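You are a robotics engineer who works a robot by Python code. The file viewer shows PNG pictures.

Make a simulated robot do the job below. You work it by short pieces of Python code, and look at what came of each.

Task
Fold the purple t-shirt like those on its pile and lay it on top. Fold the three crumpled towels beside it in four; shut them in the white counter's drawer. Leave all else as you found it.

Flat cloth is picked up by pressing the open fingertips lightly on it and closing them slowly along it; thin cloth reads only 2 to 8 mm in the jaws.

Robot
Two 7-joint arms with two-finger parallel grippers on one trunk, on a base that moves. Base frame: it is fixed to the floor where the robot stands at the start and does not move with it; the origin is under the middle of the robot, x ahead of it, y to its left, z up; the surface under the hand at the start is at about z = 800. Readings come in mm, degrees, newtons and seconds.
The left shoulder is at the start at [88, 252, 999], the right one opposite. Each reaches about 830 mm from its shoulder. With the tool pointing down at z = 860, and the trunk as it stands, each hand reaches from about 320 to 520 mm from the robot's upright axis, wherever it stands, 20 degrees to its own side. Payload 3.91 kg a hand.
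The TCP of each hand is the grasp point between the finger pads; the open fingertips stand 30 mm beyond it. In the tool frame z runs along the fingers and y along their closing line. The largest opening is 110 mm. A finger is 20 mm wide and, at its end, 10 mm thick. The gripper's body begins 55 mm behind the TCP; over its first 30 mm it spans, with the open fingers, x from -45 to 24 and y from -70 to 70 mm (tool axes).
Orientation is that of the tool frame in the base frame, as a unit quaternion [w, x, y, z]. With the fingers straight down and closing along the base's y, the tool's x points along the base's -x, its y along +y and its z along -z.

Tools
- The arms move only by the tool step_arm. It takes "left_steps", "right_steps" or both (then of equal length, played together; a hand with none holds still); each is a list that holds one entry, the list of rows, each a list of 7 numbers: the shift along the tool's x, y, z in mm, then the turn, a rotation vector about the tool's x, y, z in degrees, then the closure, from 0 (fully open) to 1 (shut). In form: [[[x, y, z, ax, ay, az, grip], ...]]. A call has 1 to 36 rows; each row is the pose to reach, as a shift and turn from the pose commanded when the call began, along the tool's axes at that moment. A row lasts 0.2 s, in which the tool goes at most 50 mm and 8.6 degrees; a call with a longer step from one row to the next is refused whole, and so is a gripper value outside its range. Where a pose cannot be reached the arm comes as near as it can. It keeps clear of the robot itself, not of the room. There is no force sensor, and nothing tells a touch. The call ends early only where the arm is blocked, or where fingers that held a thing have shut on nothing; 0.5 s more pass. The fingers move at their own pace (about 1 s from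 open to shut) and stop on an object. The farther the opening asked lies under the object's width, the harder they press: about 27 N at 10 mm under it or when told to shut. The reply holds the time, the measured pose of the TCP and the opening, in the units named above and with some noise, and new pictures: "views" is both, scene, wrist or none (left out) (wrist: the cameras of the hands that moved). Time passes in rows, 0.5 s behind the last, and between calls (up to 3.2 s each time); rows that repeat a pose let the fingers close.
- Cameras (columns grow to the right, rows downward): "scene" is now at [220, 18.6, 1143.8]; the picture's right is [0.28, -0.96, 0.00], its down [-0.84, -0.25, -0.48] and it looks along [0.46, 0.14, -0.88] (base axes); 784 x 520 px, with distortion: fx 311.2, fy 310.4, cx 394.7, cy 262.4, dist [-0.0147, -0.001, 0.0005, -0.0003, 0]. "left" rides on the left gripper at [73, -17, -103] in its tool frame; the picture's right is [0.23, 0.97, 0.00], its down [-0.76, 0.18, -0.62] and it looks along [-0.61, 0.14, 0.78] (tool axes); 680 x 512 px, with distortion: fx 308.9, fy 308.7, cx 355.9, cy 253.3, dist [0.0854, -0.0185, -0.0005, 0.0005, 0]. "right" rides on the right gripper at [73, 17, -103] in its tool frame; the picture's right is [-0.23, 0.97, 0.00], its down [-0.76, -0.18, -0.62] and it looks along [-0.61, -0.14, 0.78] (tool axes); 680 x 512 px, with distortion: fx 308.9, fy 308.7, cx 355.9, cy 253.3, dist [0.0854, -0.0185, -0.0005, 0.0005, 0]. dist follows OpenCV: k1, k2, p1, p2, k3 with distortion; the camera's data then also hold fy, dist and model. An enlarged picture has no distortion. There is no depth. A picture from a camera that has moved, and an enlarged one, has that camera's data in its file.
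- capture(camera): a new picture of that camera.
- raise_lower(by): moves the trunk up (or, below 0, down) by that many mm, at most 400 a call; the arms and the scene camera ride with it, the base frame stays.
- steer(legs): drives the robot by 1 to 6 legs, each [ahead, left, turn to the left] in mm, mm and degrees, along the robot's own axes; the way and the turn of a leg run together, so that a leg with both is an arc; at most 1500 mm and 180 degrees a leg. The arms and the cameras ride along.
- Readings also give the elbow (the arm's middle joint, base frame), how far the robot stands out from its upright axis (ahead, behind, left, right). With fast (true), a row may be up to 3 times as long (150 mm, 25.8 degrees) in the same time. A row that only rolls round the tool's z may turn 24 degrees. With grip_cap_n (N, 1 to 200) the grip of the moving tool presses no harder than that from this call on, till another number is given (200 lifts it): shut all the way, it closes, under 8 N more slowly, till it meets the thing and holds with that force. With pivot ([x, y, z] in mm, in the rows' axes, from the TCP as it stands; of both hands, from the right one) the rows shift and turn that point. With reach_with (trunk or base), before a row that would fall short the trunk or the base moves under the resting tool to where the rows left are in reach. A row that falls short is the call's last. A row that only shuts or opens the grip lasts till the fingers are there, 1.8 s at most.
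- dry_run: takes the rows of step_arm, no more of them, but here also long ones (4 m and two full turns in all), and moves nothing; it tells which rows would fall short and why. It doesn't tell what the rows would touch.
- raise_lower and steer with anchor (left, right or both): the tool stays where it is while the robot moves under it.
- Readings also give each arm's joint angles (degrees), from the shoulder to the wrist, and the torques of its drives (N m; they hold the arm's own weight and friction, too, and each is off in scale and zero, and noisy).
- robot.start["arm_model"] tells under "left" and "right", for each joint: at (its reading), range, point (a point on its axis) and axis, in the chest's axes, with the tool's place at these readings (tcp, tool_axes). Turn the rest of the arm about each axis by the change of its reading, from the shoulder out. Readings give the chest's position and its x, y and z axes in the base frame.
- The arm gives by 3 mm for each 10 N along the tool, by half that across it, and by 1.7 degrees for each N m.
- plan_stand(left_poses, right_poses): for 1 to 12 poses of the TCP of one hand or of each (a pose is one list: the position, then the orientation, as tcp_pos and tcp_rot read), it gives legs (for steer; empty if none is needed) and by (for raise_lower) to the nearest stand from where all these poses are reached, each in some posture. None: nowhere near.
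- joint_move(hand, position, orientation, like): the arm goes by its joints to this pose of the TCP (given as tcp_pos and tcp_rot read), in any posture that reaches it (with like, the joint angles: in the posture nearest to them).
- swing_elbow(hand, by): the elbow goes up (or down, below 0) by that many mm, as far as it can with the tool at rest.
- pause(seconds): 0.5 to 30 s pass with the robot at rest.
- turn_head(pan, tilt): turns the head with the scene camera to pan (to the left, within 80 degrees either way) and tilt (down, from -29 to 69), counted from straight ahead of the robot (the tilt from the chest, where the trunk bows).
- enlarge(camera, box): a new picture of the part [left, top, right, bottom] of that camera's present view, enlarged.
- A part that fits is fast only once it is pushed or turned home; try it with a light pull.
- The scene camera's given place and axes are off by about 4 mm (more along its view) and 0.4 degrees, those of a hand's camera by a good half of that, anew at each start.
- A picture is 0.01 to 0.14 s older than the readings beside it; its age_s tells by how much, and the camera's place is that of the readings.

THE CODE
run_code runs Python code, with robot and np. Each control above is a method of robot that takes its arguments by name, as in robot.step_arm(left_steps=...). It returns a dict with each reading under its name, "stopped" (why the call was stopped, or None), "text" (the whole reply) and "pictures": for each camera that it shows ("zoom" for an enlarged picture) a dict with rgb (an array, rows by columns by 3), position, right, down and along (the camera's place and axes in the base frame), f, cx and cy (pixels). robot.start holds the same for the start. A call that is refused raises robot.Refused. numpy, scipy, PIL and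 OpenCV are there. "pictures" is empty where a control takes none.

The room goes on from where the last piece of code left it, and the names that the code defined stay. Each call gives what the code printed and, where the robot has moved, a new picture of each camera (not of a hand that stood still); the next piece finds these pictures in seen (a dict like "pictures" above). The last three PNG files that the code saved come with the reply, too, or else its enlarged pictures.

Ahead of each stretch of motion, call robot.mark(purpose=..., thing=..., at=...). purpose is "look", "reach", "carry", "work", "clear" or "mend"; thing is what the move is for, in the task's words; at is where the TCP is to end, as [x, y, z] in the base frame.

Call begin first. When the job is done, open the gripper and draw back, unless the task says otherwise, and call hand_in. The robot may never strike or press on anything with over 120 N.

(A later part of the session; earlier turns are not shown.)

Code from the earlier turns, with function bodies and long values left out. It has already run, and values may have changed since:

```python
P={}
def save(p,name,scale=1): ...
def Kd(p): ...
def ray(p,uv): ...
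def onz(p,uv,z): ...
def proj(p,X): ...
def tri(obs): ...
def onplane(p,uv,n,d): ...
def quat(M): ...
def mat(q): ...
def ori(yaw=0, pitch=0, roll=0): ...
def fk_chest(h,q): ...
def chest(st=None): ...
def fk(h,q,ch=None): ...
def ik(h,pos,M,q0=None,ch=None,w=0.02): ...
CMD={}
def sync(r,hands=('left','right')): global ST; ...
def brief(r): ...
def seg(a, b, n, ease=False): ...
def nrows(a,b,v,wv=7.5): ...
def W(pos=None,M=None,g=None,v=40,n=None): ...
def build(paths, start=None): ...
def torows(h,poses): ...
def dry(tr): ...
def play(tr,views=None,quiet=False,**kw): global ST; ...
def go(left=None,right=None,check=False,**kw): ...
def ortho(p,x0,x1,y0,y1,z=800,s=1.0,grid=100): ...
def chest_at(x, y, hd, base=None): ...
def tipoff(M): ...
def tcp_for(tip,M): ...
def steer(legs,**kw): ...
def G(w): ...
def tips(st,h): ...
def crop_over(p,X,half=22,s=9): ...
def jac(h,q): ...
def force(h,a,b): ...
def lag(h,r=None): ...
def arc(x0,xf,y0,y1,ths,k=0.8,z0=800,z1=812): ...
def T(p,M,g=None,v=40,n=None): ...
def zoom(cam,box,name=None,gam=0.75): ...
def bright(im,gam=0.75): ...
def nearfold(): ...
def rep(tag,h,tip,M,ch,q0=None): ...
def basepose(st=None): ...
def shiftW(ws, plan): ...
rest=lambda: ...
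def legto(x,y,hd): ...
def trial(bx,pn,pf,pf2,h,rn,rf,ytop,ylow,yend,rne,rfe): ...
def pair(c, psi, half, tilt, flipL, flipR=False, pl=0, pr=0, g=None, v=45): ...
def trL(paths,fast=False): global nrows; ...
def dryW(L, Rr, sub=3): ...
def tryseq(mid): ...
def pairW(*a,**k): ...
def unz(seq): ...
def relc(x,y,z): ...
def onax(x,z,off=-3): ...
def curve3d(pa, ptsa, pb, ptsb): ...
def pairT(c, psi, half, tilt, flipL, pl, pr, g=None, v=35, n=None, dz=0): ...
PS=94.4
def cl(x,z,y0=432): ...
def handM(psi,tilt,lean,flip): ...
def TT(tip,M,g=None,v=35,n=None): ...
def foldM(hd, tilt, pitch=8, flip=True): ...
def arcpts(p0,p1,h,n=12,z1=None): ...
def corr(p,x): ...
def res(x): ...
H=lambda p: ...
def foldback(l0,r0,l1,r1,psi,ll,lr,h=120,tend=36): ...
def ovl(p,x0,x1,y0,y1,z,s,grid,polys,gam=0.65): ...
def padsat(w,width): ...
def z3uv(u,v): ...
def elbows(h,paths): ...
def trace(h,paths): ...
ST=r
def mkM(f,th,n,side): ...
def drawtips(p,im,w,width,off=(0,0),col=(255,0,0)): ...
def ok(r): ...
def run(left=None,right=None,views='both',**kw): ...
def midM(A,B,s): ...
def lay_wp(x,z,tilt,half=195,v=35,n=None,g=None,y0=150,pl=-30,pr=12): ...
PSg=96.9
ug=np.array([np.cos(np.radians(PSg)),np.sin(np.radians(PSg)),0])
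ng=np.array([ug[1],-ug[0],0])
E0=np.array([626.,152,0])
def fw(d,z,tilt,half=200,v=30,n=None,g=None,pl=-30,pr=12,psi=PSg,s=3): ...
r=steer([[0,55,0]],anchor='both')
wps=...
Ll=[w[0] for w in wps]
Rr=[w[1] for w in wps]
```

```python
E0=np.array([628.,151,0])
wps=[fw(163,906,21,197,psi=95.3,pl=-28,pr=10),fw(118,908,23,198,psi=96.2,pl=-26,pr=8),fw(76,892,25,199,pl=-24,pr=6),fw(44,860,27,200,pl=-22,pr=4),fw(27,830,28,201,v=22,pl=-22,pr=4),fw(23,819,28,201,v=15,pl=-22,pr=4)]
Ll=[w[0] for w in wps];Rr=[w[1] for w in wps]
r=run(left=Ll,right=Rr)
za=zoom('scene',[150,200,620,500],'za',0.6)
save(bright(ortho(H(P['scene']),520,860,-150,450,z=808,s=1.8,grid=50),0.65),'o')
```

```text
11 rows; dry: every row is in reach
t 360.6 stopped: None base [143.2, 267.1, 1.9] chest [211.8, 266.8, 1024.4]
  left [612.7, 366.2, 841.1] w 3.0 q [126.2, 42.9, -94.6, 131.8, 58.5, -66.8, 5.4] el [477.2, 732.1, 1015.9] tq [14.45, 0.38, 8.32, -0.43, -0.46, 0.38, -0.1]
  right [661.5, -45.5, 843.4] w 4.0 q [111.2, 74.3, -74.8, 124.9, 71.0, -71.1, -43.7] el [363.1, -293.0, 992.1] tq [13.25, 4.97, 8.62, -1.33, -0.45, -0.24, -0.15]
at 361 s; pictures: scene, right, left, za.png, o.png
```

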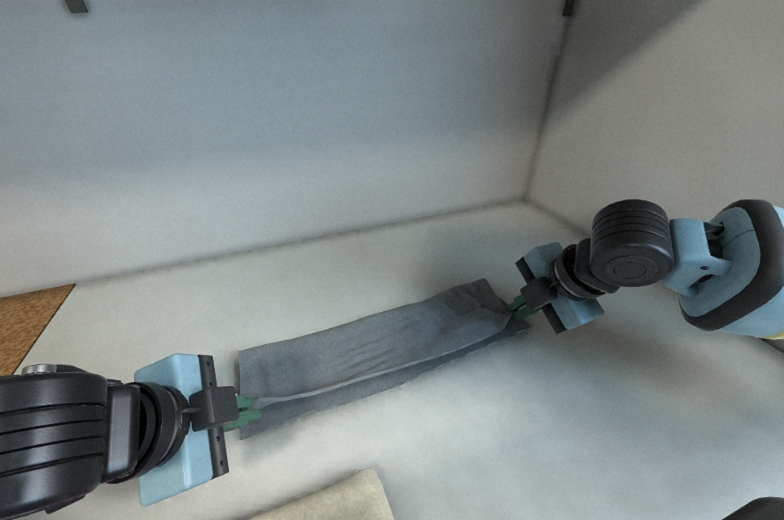

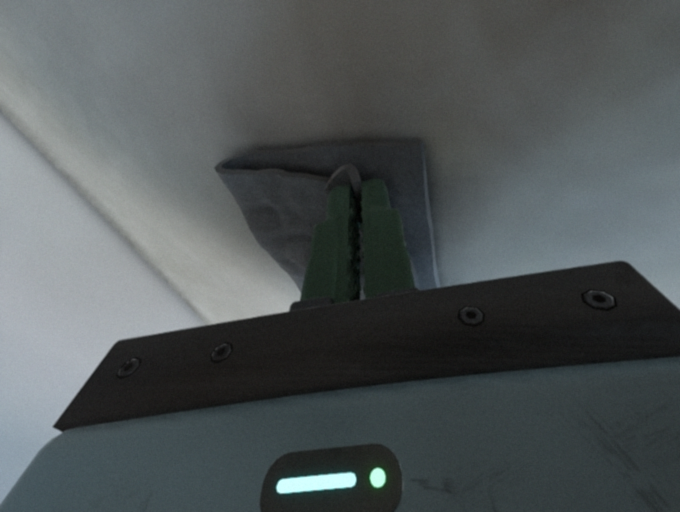

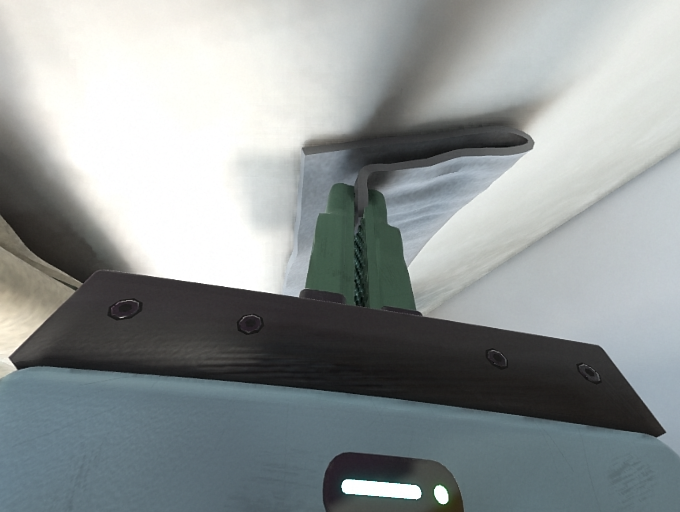

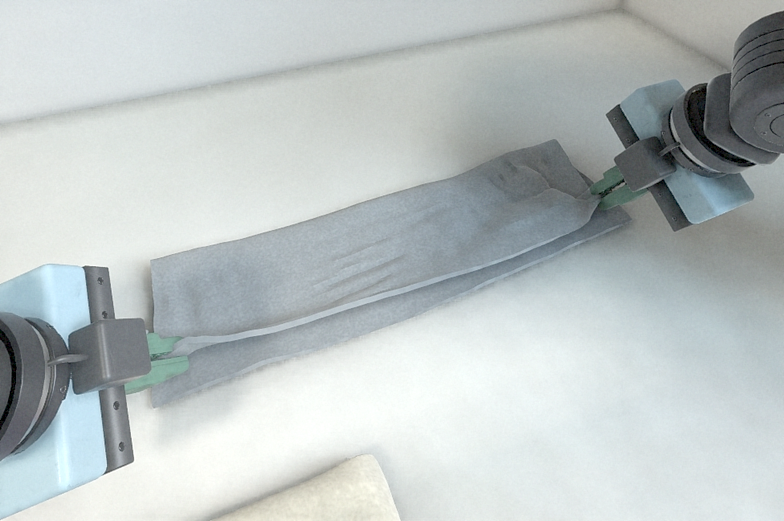

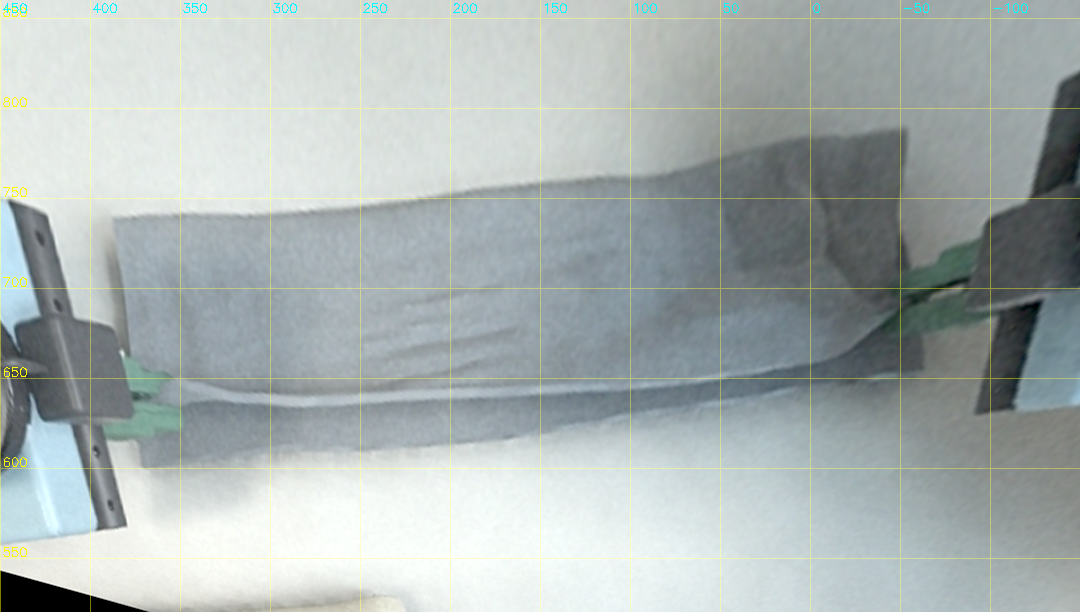

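```python
kw=dict(pl=-22,pr=4)
wps=[fw(17,818,28,201,v=10,**kw),fw(17,819,28,201,g=G(19),n=3,**kw),fw(-16,818,24,201,v=14,**kw),fw(-18,850,22,203,v=25,**kw)]
Ll=[w[0] for w in wps];Rr=[w[1] for w in wps]
MS=foldM(6.9,4,pitch=8,flip=False)
endR=np.array([720.,-55,801])
Rr+=[TT(endR+[0,0,75],MS,G(44),v=35)]
Ll+=[TT([620,470,930],handM(PS,14,-12,True),G(44),v=35)]
print(trace('right',Rr)[:,3:6].T)
robot.mark(purpose='clear',thing='grey towel',at=[float(v) for v in Rr[-1]['pos']])
r=run(left=Ll,right=Rr)
za=zoom('scene',[170,220,600,490],'za',0.6)
save(bright(ortho(H(P['scene']),520,860,-150,450,z=808,s=1.8,grid=50),0.65),'o')
```

```text
[[ 358  358  358  358  353  348  343  345  349  358  367  376  385  393
   401  409  416  423  430  436  442  448]
 [-295 -295 -295 -295 -297 -299 -301 -300 -299 -296 -292 -288 -284 -280
  -275 -271 -266 -262 -257 -253 -248 -243]
 [ 993  993  993  993  995  997  998 1002 1005 1005 1005 1004 1004 1004
  1004 1005 1005 1006 1006 1007 1007 1008]]
22 rows; dry: every row is in reach
t 370.5 stopped: None base [143.2, 267.1, 1.9] chest [211.5, 266.8, 1024.8]
  left [613.1, 476.3, 956.9] w 42.2 q [140.9, 54.3, -85.5, 121.1, 98.2, -83.8, -20.7] el [421.0, 777.9, 1076.0] tq [12.94, -1.79, 7.97, -2.31, -0.17, 0.22, -0.06]
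  right [716.4, -56.8, 903.9] w 43.7 q [122.1, 57.6, -72.7, 96.4, 89.4, -96.2, 33.6] el [446.9, -243.9, 1012.0] tq [17.35, 1.89, 8.99, -0.98, -0.26, -0.34, -0.12]
at 370 s; pictures: scene, right, left, za.png, o.png
```

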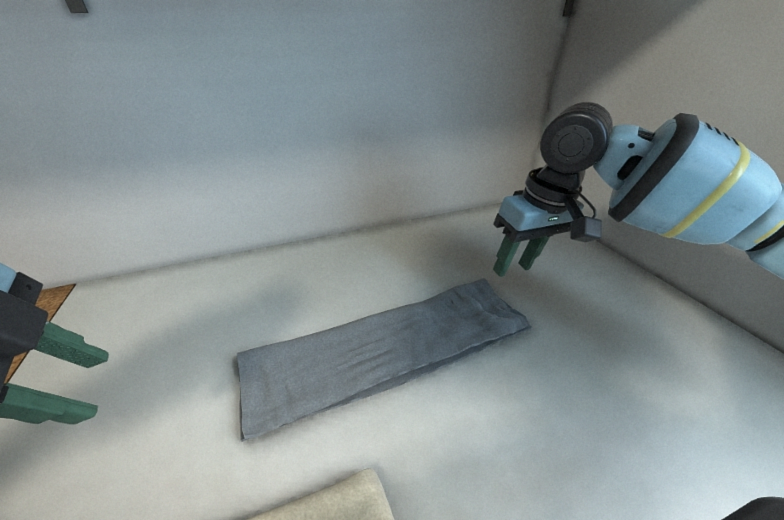

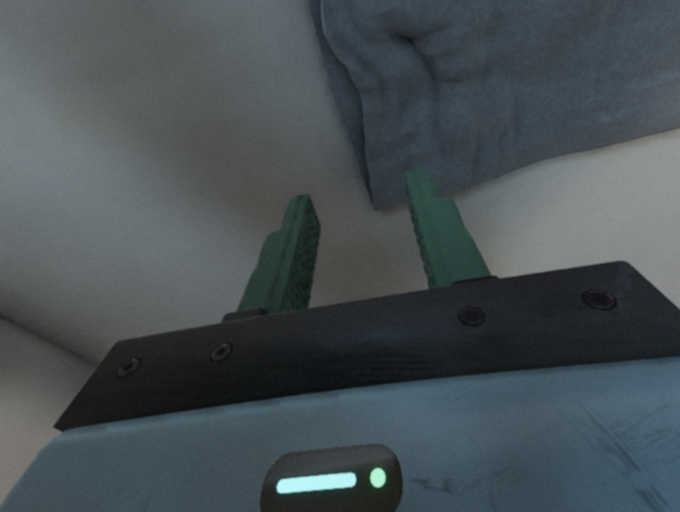

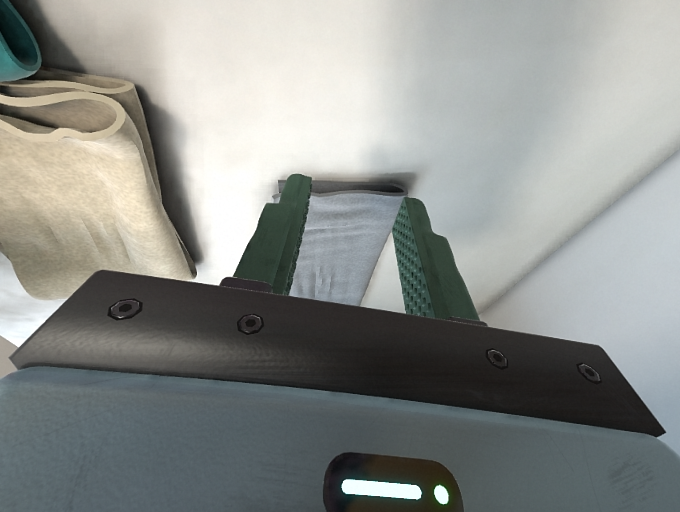

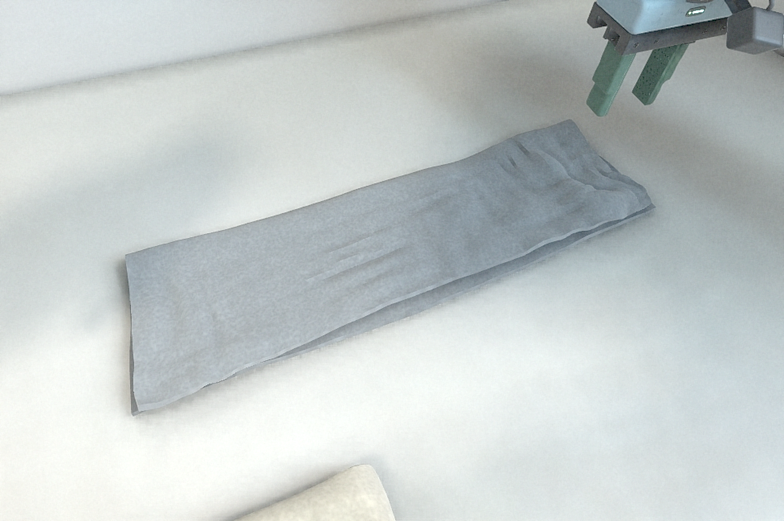

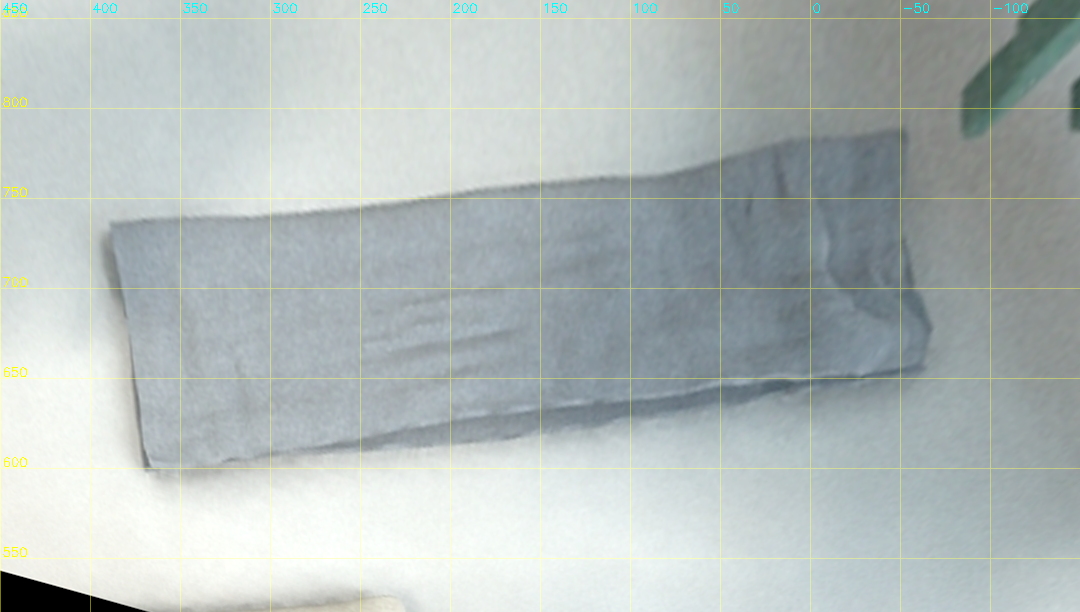

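```python
endR=np.array([722.,-41,801])
save(ovl(P['right'],640,820,-120,40,806,5,25,padsat(TT(endR,MS),44)),'o')
print(np.array(padsat(TT(endR,MS),44)).round(1))
```

```text
[[[715.1 -63.7 796.1]
  [716.3 -73.6 795.4]
  [735.9 -71.4 798.2]
  [734.7 -61.5 798.9]]

 [[709.8 -20.1 799.2]
  [708.6 -10.2 799.9]
  [728.3  -8.  802.6]
  [729.5 -17.9 801.9]]]
at 370 s; pictures: o.png
```

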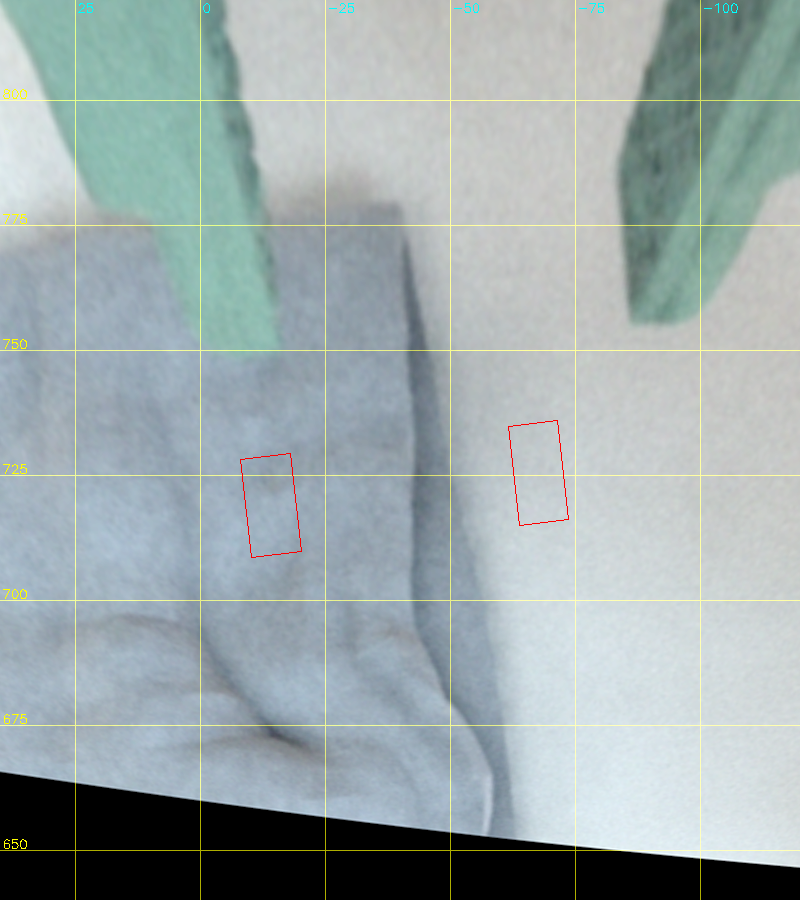

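```python
endR=np.array([712.,-39,802])
Rr=[TT(endR+[0,0,22],MS,G(46),v=30),TT(endR,MS,v=12),W(g=1,n=6),W(n=2)]
Ll=[TT([620,530,945],handM(PS,14,-12,True),v=35),TT([622,560,955],None or handM(PS,14,-12,True)),TT([625,640,975],handM(PS,14,-12,True)),W()]
print(trace('left',Ll)[-1])
robot.mark(purpose='reach',thing='grey towel',at=[float(v) for v in Rr[1]['pos']])
r=run(left=Ll,right=Rr);print(lag('right'))
zc=zoom('right',[200,40,520,280],'zc',0.6)
za=zoom('scene',[440,250,560,350],'za',0.55)
p1=np.array([664.,342,822])
for tl in(-15,-22,-30):
    Rf=[TT(p,foldM(6.9,4+(tl-4)*s,8,False),v=45) for p,s in arcpts(endR,p1,145,12)]
    print(tl,trace('right',Rf)[-1]);go(right=Rf,check=True)
```

```text
[ 618  645 1002  330  831 1059  570  681 1182    0]
12 rows; dry: every row is in reach
t 373.3 stopped: None base [143.1, 267.1, 1.9] chest [211.0, 266.9, 1024.4]
  left [617.5, 646.0, 1001.9] w 42.2 q [143.3, 72.4, -81.4, 108.8, 104.2, -94.2, -49.6] el [331.0, 831.1, 1057.9] tq [11.65, -3.17, 8.32, -1.35, -0.06, 0.32, -0.07]
  right [708.5, -40.4, 833.8] w 7.8 q [115.6, 58.5, -76.1, 101.0, 84.9, -87.6, 37.0] el [442.0, -246.9, 987.9] tq [13.07, 3.38, 5.83, -1.37, -0.36, -0.76, -0.07]
(array([0.1, 1. , 4.1]), array([ 0.4, -0. , -0.2]))
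-15 [ 659  349  849  561   92 1026  627  394 1031    0]
13 rows; dry: every row is in reach
-22 [ 659  352  848  553  118 1028  624  419 1022    0]
14 rows; dry: every row is in reach
-30 [ 658  355  846  541  149 1036  621  446 1009    0]
14 rows; dry: right hand would fall short: row 14 (row 14: the arm would meet the robot's body; short by 32.0 mm and 2.0 degrees; no clear posture reaches the last pose from here; it does with the base 71.0 mm ahead and 71.0 to the left; it does with the tool turned by [9.0, 11.0, -4.0] degrees about the base axes; with reach_with the robot looks for a place from which the rows are in reach)
at 373 s; pictures: scene, right, left, zc.png, za.png
```

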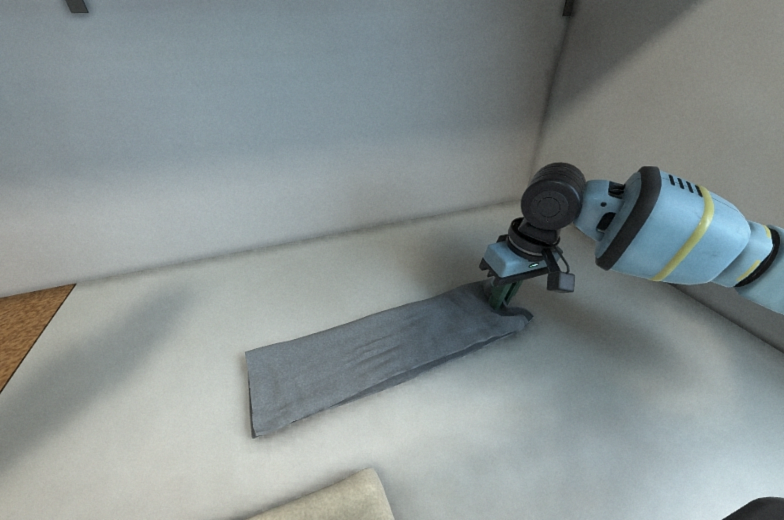

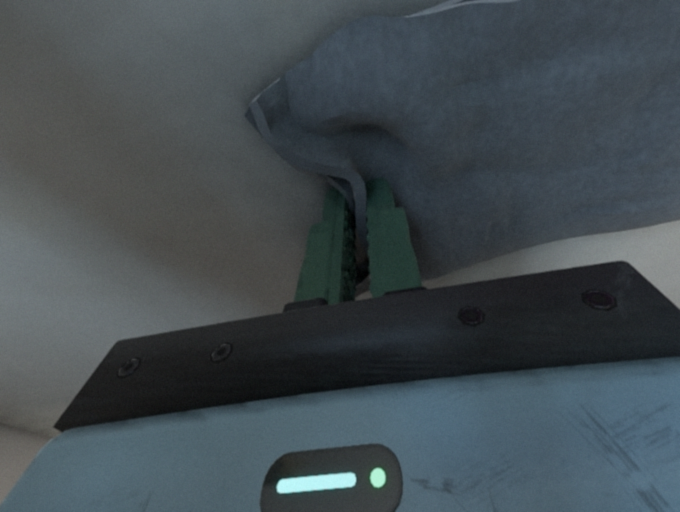

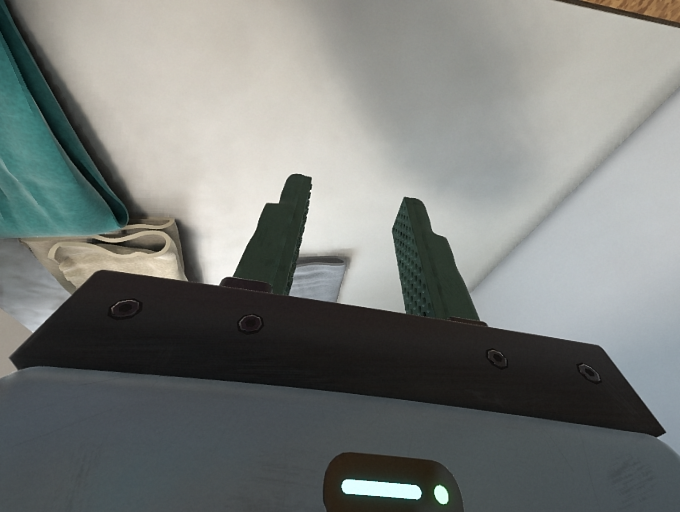

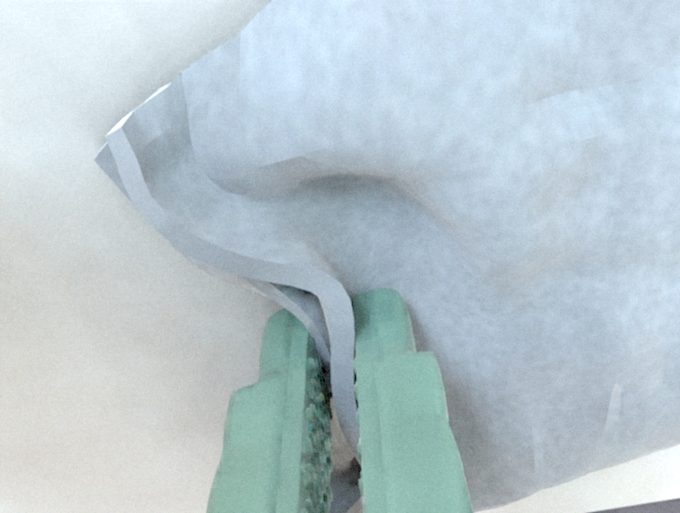

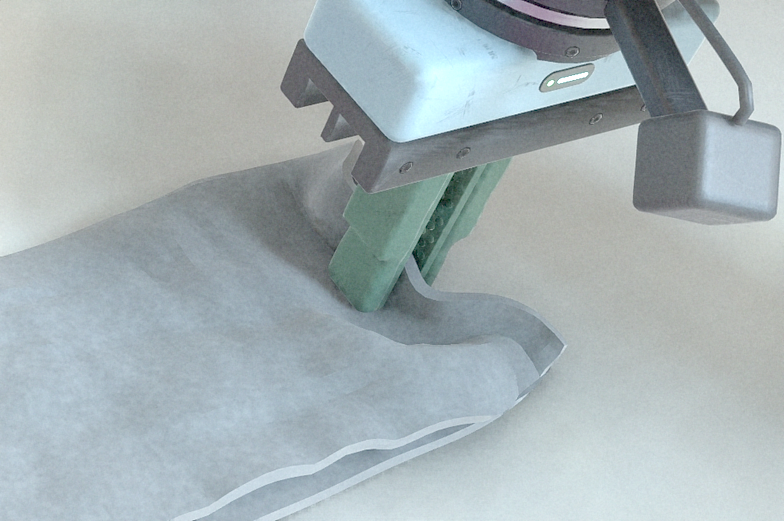

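```python
ps=H(P['scene'])
a_=onz(ps,(253,437),803)[0];b_=onz(ps,(246,351),815)[0];print(a_,b_)
mid=(a_+b_)/2
p1=mid-ug*34+[-4,0,0];p1[2]=823;print(p1)
Rf=[TT(p,foldM(6.9,4+(-15-4)*s,8,False),v=45) for p,s in arcpts(endR,p1,140,12)]
robot.mark(purpose='work',thing='grey towel',at=[float(v) for v in Rf[-1]['pos']])
r=run(right=Rf)
za=zoom('scene',[170,250,450,480],'za',0.6)
save(ovl(P['right'],560,800,150,450,815,3.2,50,[]),'o')
```

```text
[601.7 358.  803. ] [728.6 373.5 815. ]
[665.23465252 331.99625037 823.        ]
12 rows; dry: every row is in reach
t 376.3 stopped: None base [143.1, 267.0, 1.9] chest [211.7, 266.1, 1023.6]
  left [617.7, 645.3, 1002.2] w 42.2 q [143.7, 72.3, -81.7, 108.7, 104.3, -94.3, -49.5] el [330.8, 831.0, 1057.1] tq [10.86, -3.14, 8.53, -1.39, -0.15, 0.36, 0.01]
  right [660.2, 339.2, 850.0] w 7.0 q [132.9, -5.0, -96.3, 76.8, 87.8, -97.6, 74.7] el [561.2, 85.0, 1053.7] tq [20.12, 1.92, 7.83, -2.46, -0.17, -0.67, -0.11]
at 376 s; pictures: scene, right, za.png, o.png
```

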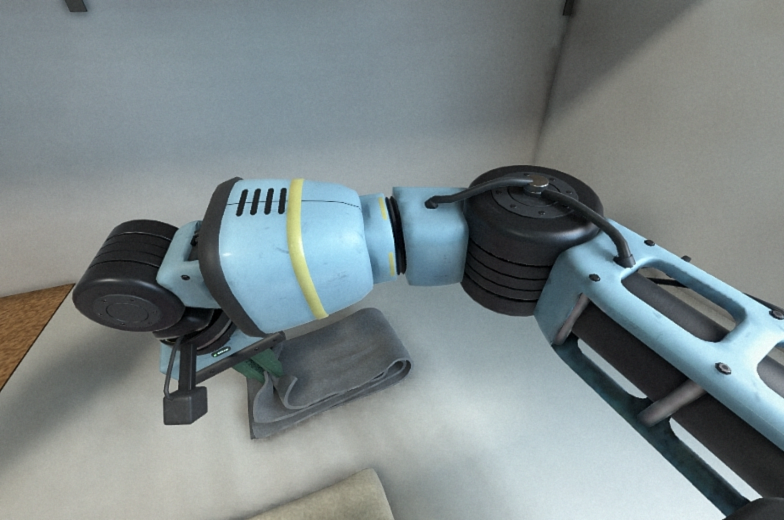

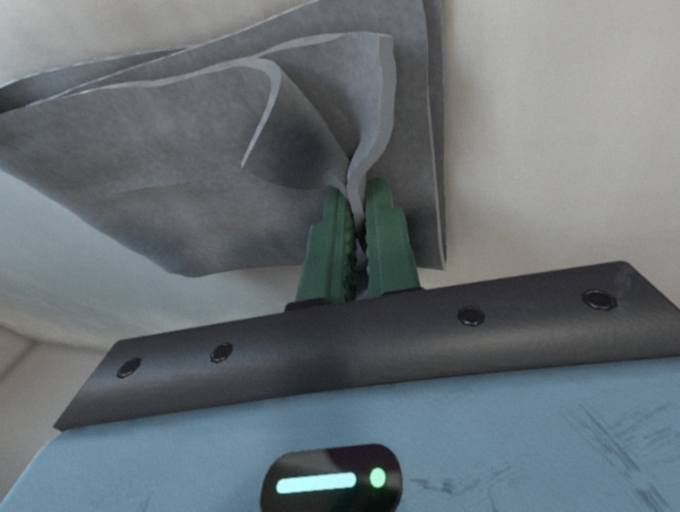

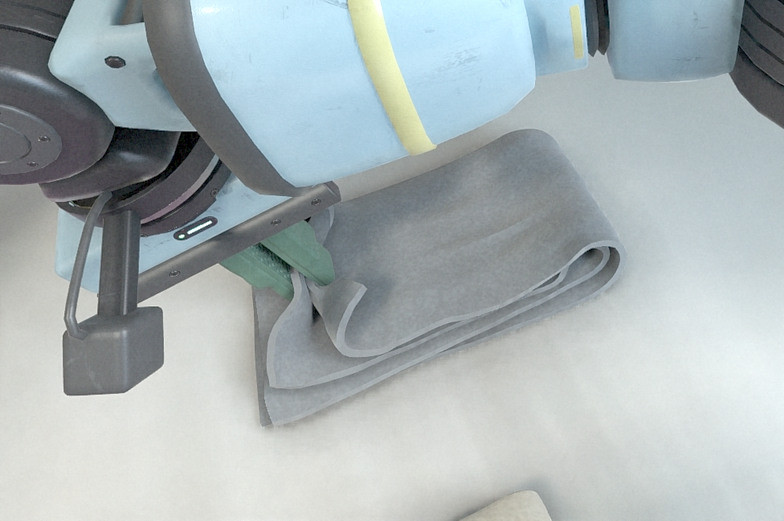

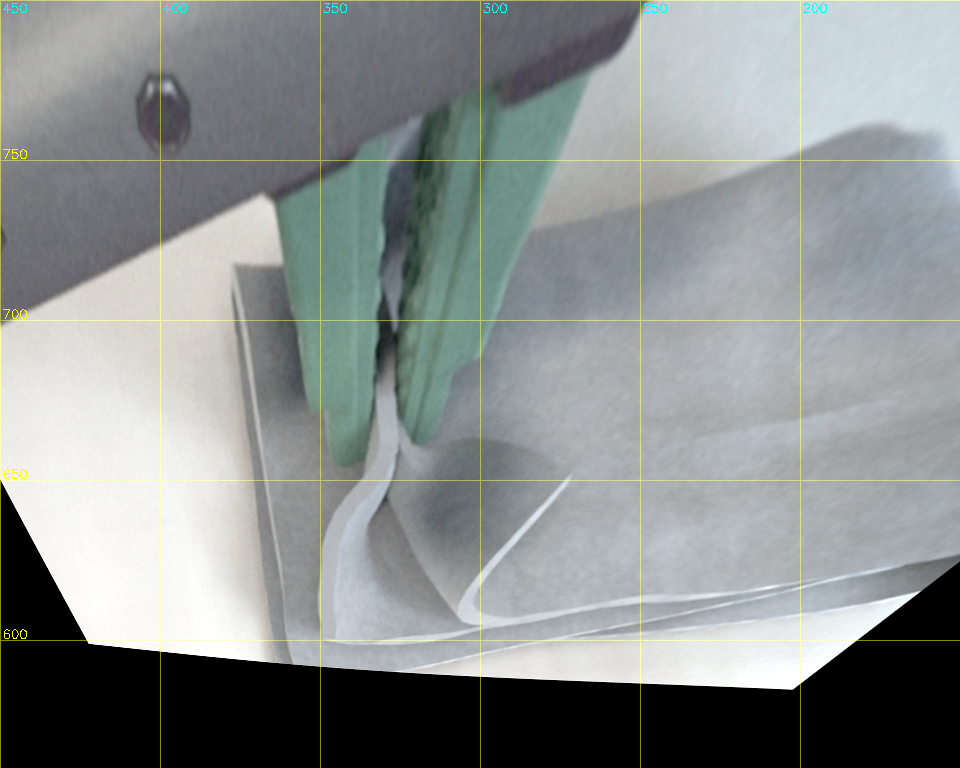

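```python
M1=foldM(6.9,-20,8,False)
p2=p1+[-8,6,-1]
Rr=[TT(p2,M1,v=8),TT(p2,M1,G(20),n=3),TT(p2+[-10,36,-2],foldM(6.9,-12,8,False),v=12),TT(p2+[-12,48,35],foldM(6.9,-6,8,False),v=25),TT(p2+[-25,10,90],foldM(6.9,0,8,False),v=35)]
robot.mark(purpose='clear',thing='grey towel',at=[float(v) for v in Rr[-1]['pos']])
r=run(right=Rr)
if r:
    za=zoom('scene',[170,250,450,480],'za',0.6)
    save(ovl(P['right'],540,800,120,450,815,3.2,50,[]),'o')
```

```text
12 rows; dry: every row is in reach
t 379.1 stopped: None base [143.1, 267.0, 1.9] chest [211.7, 266.6, 1024.1]
  left [617.8, 645.9, 1001.8] w 42.2 q [144.4, 72.4, -82.6, 108.8, 104.5, -94.0, -49.6] el [330.0, 830.7, 1059.0] tq [10.63, -4.3, 8.21, -1.81, -0.12, 0.33, 0.04]
  right [628.1, 348.5, 939.6] w 20.2 q [137.6, 2.3, -84.7, 87.1, 94.1, -95.1, 80.4] el [561.2, 42.1, 1088.0] tq [18.99, 2.99, 8.55, -2.71, -0.23, -0.58, -0.11]
at 379 s; pictures: scene, right, za.png, o.png
```

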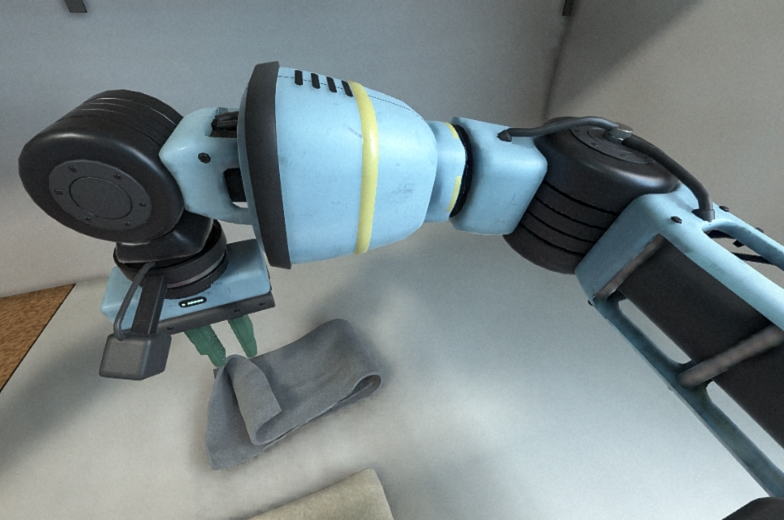

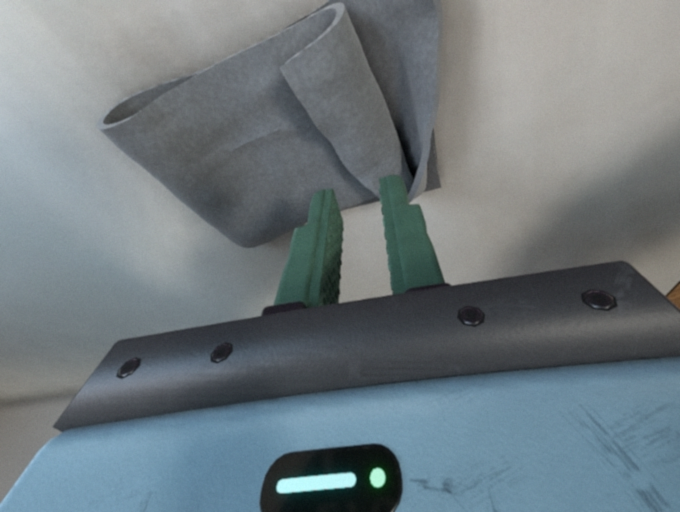

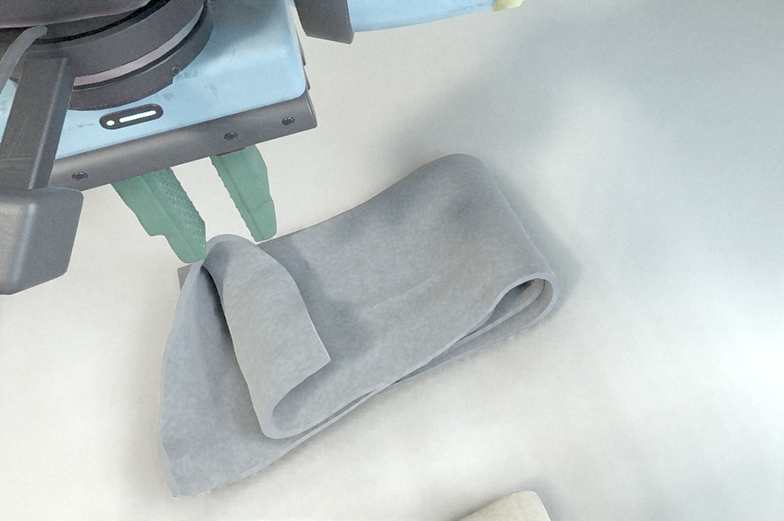

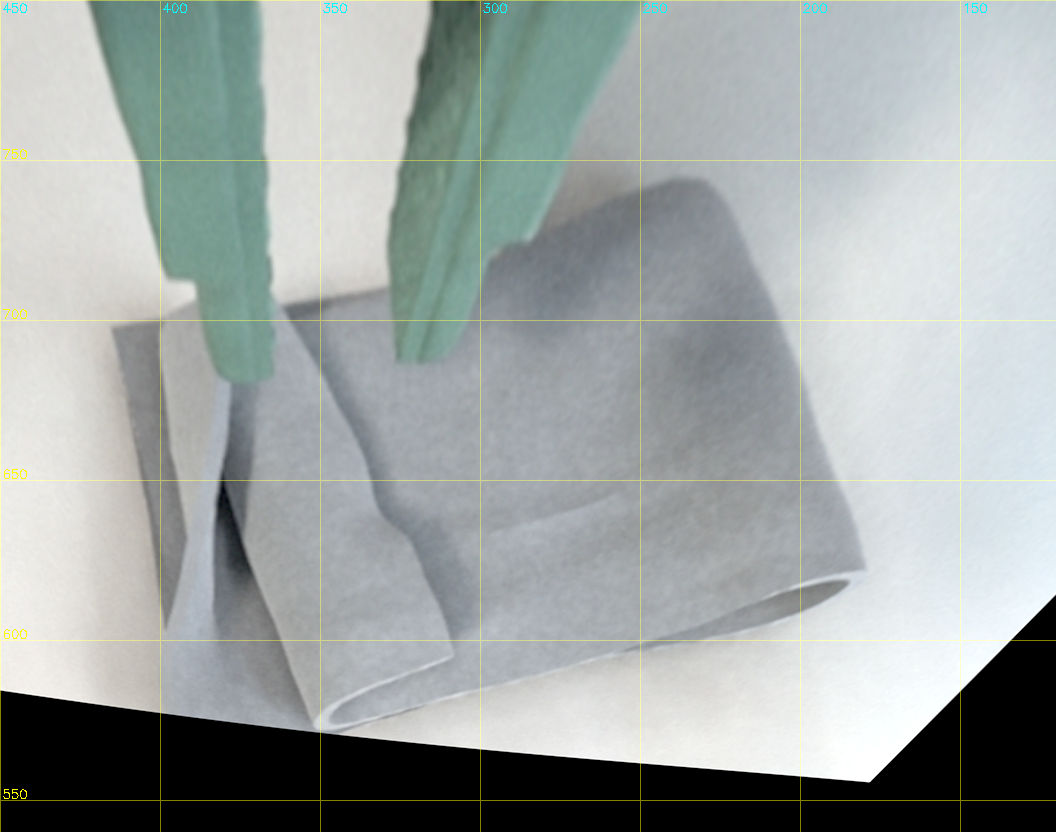

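```python
pr_=P['right'];zh=H(za)
print('B',tri([(pr_,(282,68)),(zh,(330,360))]))
print('edge',curve3d(pr_,[(290,88),(312,122),(330,142),(350,170),(372,190)],zh,[(330,360),(312,330),(300,300),(283,268),(255,243),(225,235)]))
print('near band',curve3d(pr_,[(300,52),(325,28),(343,6),(320,10),(280,33),(220,62)],zh,[(330,360),(290,385),(266,415),(272,436),(310,425),(380,392),(440,352)]))
print('corners',[onz(zh,q,z)[0] for q,z in [((172,497),806),((178,268),808),((555,300),815),((470,155),830)]])
print('third',curve3d(pr_,[(437,60),(433,110),(428,150),(415,190)],zh,[(172,497),(160,400),(168,340),(185,290),(205,262)]))
```

```text
B (array([590.6, 315.9, 854.1]), [3.8, 3.8])
edge [[6.010e+02 3.172e+02 8.405e+02 3.400e+00]
 [6.209e+02 3.252e+02 8.401e+02 6.000e-01]
 [6.407e+02 3.325e+02 8.282e+02 1.000e-01]
 [6.688e+02 3.429e+02 8.200e+02 5.000e-01]
 [7.084e+02 3.588e+02 7.932e+02 4.000e-01]]
near band [[5.796e+02 3.304e+02 8.637e+02 7.000e-01]
 [5.748e+02 3.425e+02 8.511e+02 2.000e-01]
 [5.712e+02 3.515e+02 8.317e+02 2.130e+01]
 [5.691e+02 3.410e+02 8.461e+02 2.000e-01]
 [5.686e+02 3.268e+02 8.806e+02 5.000e-01]
 [5.870e+02 2.819e+02 8.337e+02 8.000e-01]]
corners [array([574.9, 398.2, 806. ]), array([713.7, 417.7, 808. ]), array([618.8, 194.1, 815. ]), array([735.8, 225.5, 830. ])]
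third [[6.050e+02 4.039e+02 8.161e+02 5.000e-01]
 [6.228e+02 3.983e+02 8.411e+02 3.000e-01]
 [6.457e+02 3.962e+02 8.453e+02 0.000e+00]
 [6.763e+02 3.890e+02 8.444e+02 2.000e-01]]
at 379 s; pictures: none, as the robot has not moved
```

```python
P['left']=robot.capture(camera='left')['pictures']['left']
zl=zoom('left',[230,190,430,340],'zl',0.6)
zr=zoom('right',[230,0,480,220],'zr',0.6)
print(P['left']['position'],pr_['position'],zh['position'])
```

```text
[ 574.6  734.8 1081.3] [ 539.2  355.5 1031.1] [ 383.96027376  239.69821905 1186.81553938]
at 380 s; pictures: zl.png, zr.png
```

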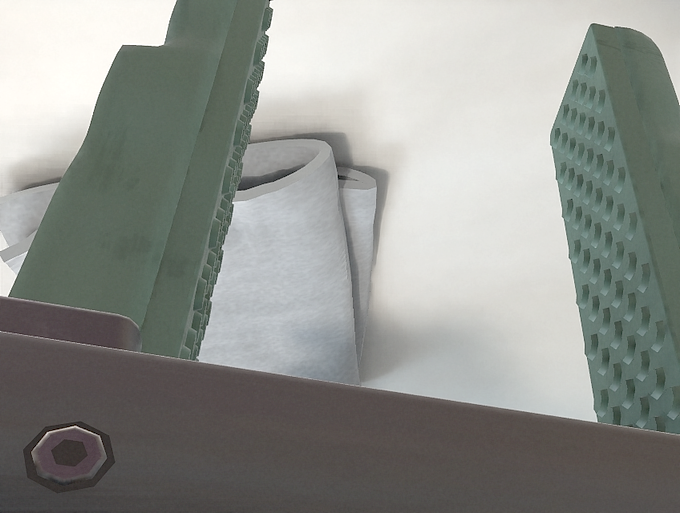

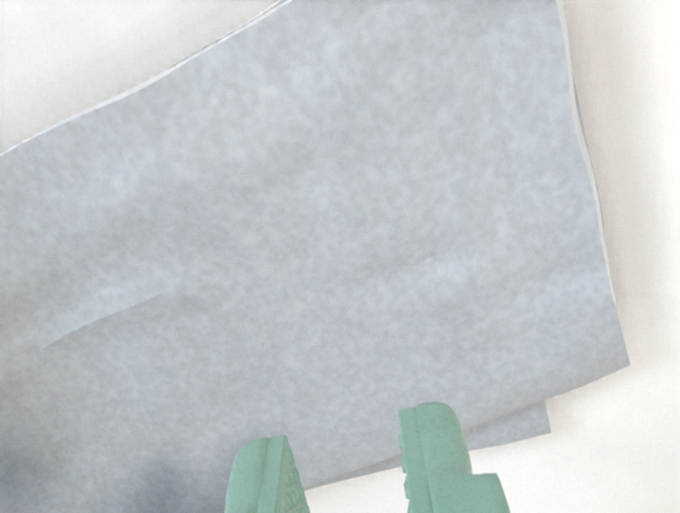

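```python
P['scene']=robot.capture(camera='scene')['pictures']['scene'];P['right']=robot.capture(camera='right')['pictures']['right']
za=zoom('scene',[150,280,430,500],'za',0.6)
save(ovl(P['right'],540,800,150,480,815,3.2,50,[]),'o')
P['left']=robot.capture(camera='left')['pictures']['left']
zl=zoom('left',[230,190,430,340],'zl',0.6)
```

```text
at 380 s; pictures: za.png, o.png, zl.png
```

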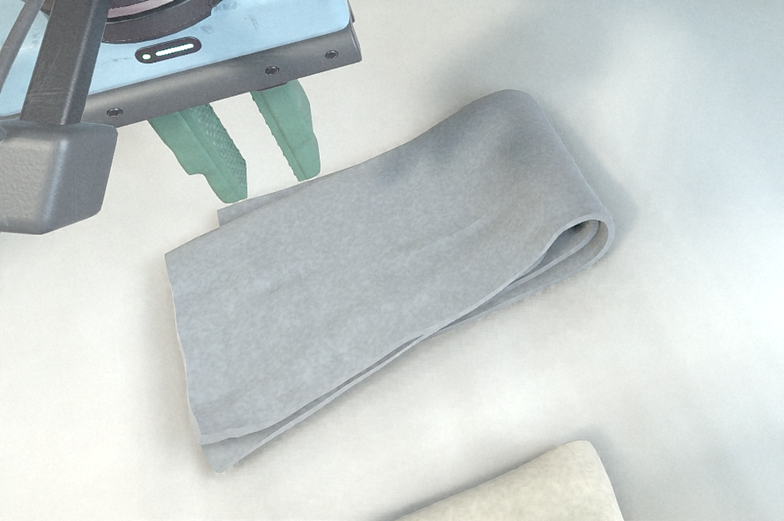

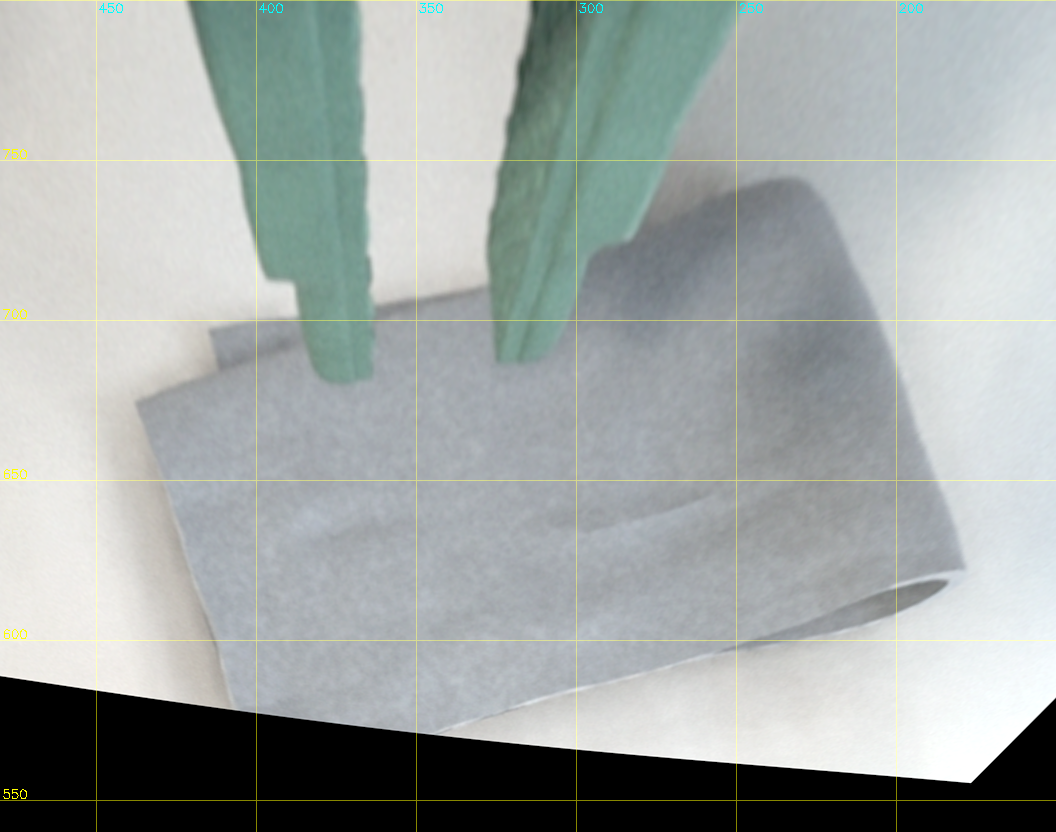

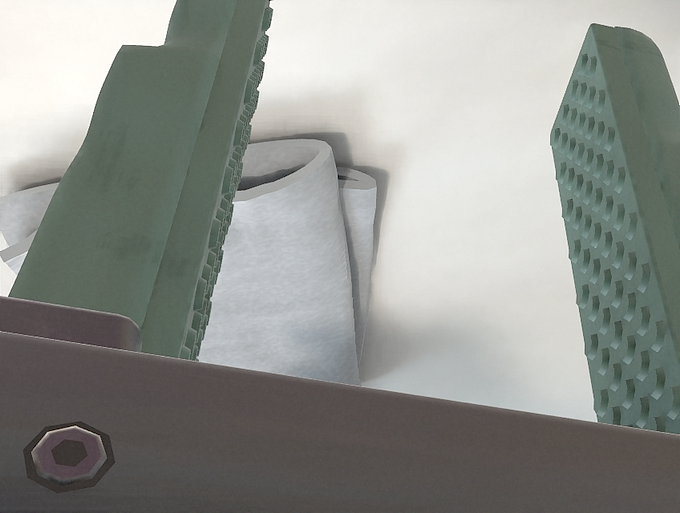

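```python
hdg=17.;uf=np.array([-np.sin(np.radians(hdg)),np.cos(np.radians(hdg)),0])
Fm=np.array([676.,207,801])
MP=foldM(hdg,5,6,False)
pk=Fm+uf*22
ML0=CMD['left'][1]
Ll=[TT([630,600,985],midM(ML0,MP,0.15),v=45),TT([650,420,960],midM(ML0,MP,0.65),G(64),v=45),TT(pk+[0,0,90],MP,G(64),v=40)]
Rr=[TT([620,200,960],ori(10,12,0),G(40),v=48),TT([600,20,960],ori(30,22,0),v=48),TT([610,-60,950],ori(35,26,0),v=40)]
tl_=trace('left',Ll);tr_=trace('right',Rr);print(tl_[::2],tr_[::2])
tr=build({'left':Ll,'right':Rr});print([round(float(np.linalg.norm(a[0]-b[0]))) for a,b in zip(tr['left'],tr['right'])])
robot.mark(purpose='reach',thing='grey towel',at=[float(v) for v in TT(pk,MP)['pos']])
go(left=Ll,right=Rr,check=True)
```

```text
[[ 619  631 1005  339  827 1063  570  664 1186    0]
 [ 623  604 1012  358  817 1075  572  628 1193    0]
 [ 629  551 1005  395  793 1090  578  565 1187    0]
 [ 635  498  998  433  758 1107  588  501 1182    0]
 [ 641  445  991  469  713 1122  600  439 1176    0]
 [ 648  386  976  500  658 1130  614  373 1162    0]
 [ 656  322  953  525  594 1127  629  304 1140    0]
 [ 664  257  930  538  526 1116  645  236 1118    0]] [[ 625  310  952  561    3 1093  595  306 1139    0]
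 [ 618  236  975  547  -70 1100  582  230 1162    0]
 [ 608  153  987  513 -154 1091  563  140 1171    0]
 [ 597   61  986  443 -242 1064  540   33 1165    0]
 [ 594  -13  982  369 -290 1043  530  -52 1157    0]
 [ 600  -67  975  320 -308 1032  532 -115 1146    0]]
[329, 354, 379, 405, 405, 405, 405, 406, 406, 407, 407, 389, 371, 354, 337, 321, 305]
17 rows; dry: every row is in reach
at 380 s; pictures: scene
```

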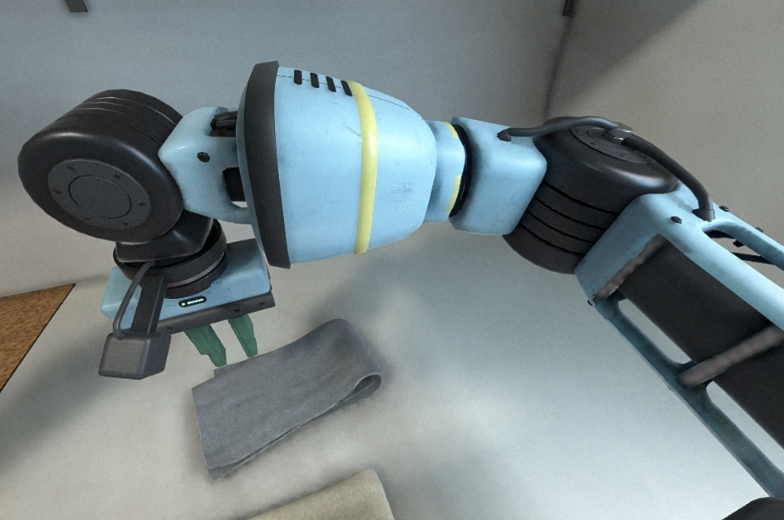

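```python
Rr=[TT([620,210,960],ori(8,12,0),G(40),v=48),TT([610,60,955],ori(15,16,0),v=48),TT([615,-25,945],ori(20,16,0),v=40)]
print(trace('right',Rr)[-1])
r=run(left=Ll,right=Rr)
save(ovl(P['left'],570,790,130,330,815,4.5,25,padsat(TT(pk,MP),64)),'o')
zl=zoom('left',[150,0,560,300],'zl',0.6)
za=zoom('scene',[230,290,430,470],'za',0.6)
```

```text
[ 608  -28  972  389 -280 1048  559  -46 1155    0]
17 rows; dry: every row is in reach
t 383.6 stopped: None base [143.1, 267.0, 1.9] chest [211.4, 266.6, 1025.3]
  left [667.4, 224.8, 917.5] w 63.8 q [141.7, -1.8, -96.1, 74.8, 101.9, -93.5, 90.3] el [539.1, 489.0, 1105.8] tq [18.17, 3.13, 7.76, -2.23, -0.28, -0.02, -0.04]
  right [608.0, -26.9, 971.9] w 40.2 q [134.5, 68.8, -73.6, 123.3, 97.4, -96.4, 37.8] el [390.2, -280.1, 1047.0] tq [13.1, 0.06, 7.65, -2.9, -0.33, -0.44, 0.03]
at 384 s; pictures: scene, right, left, o.png, zl.png, za.png
```

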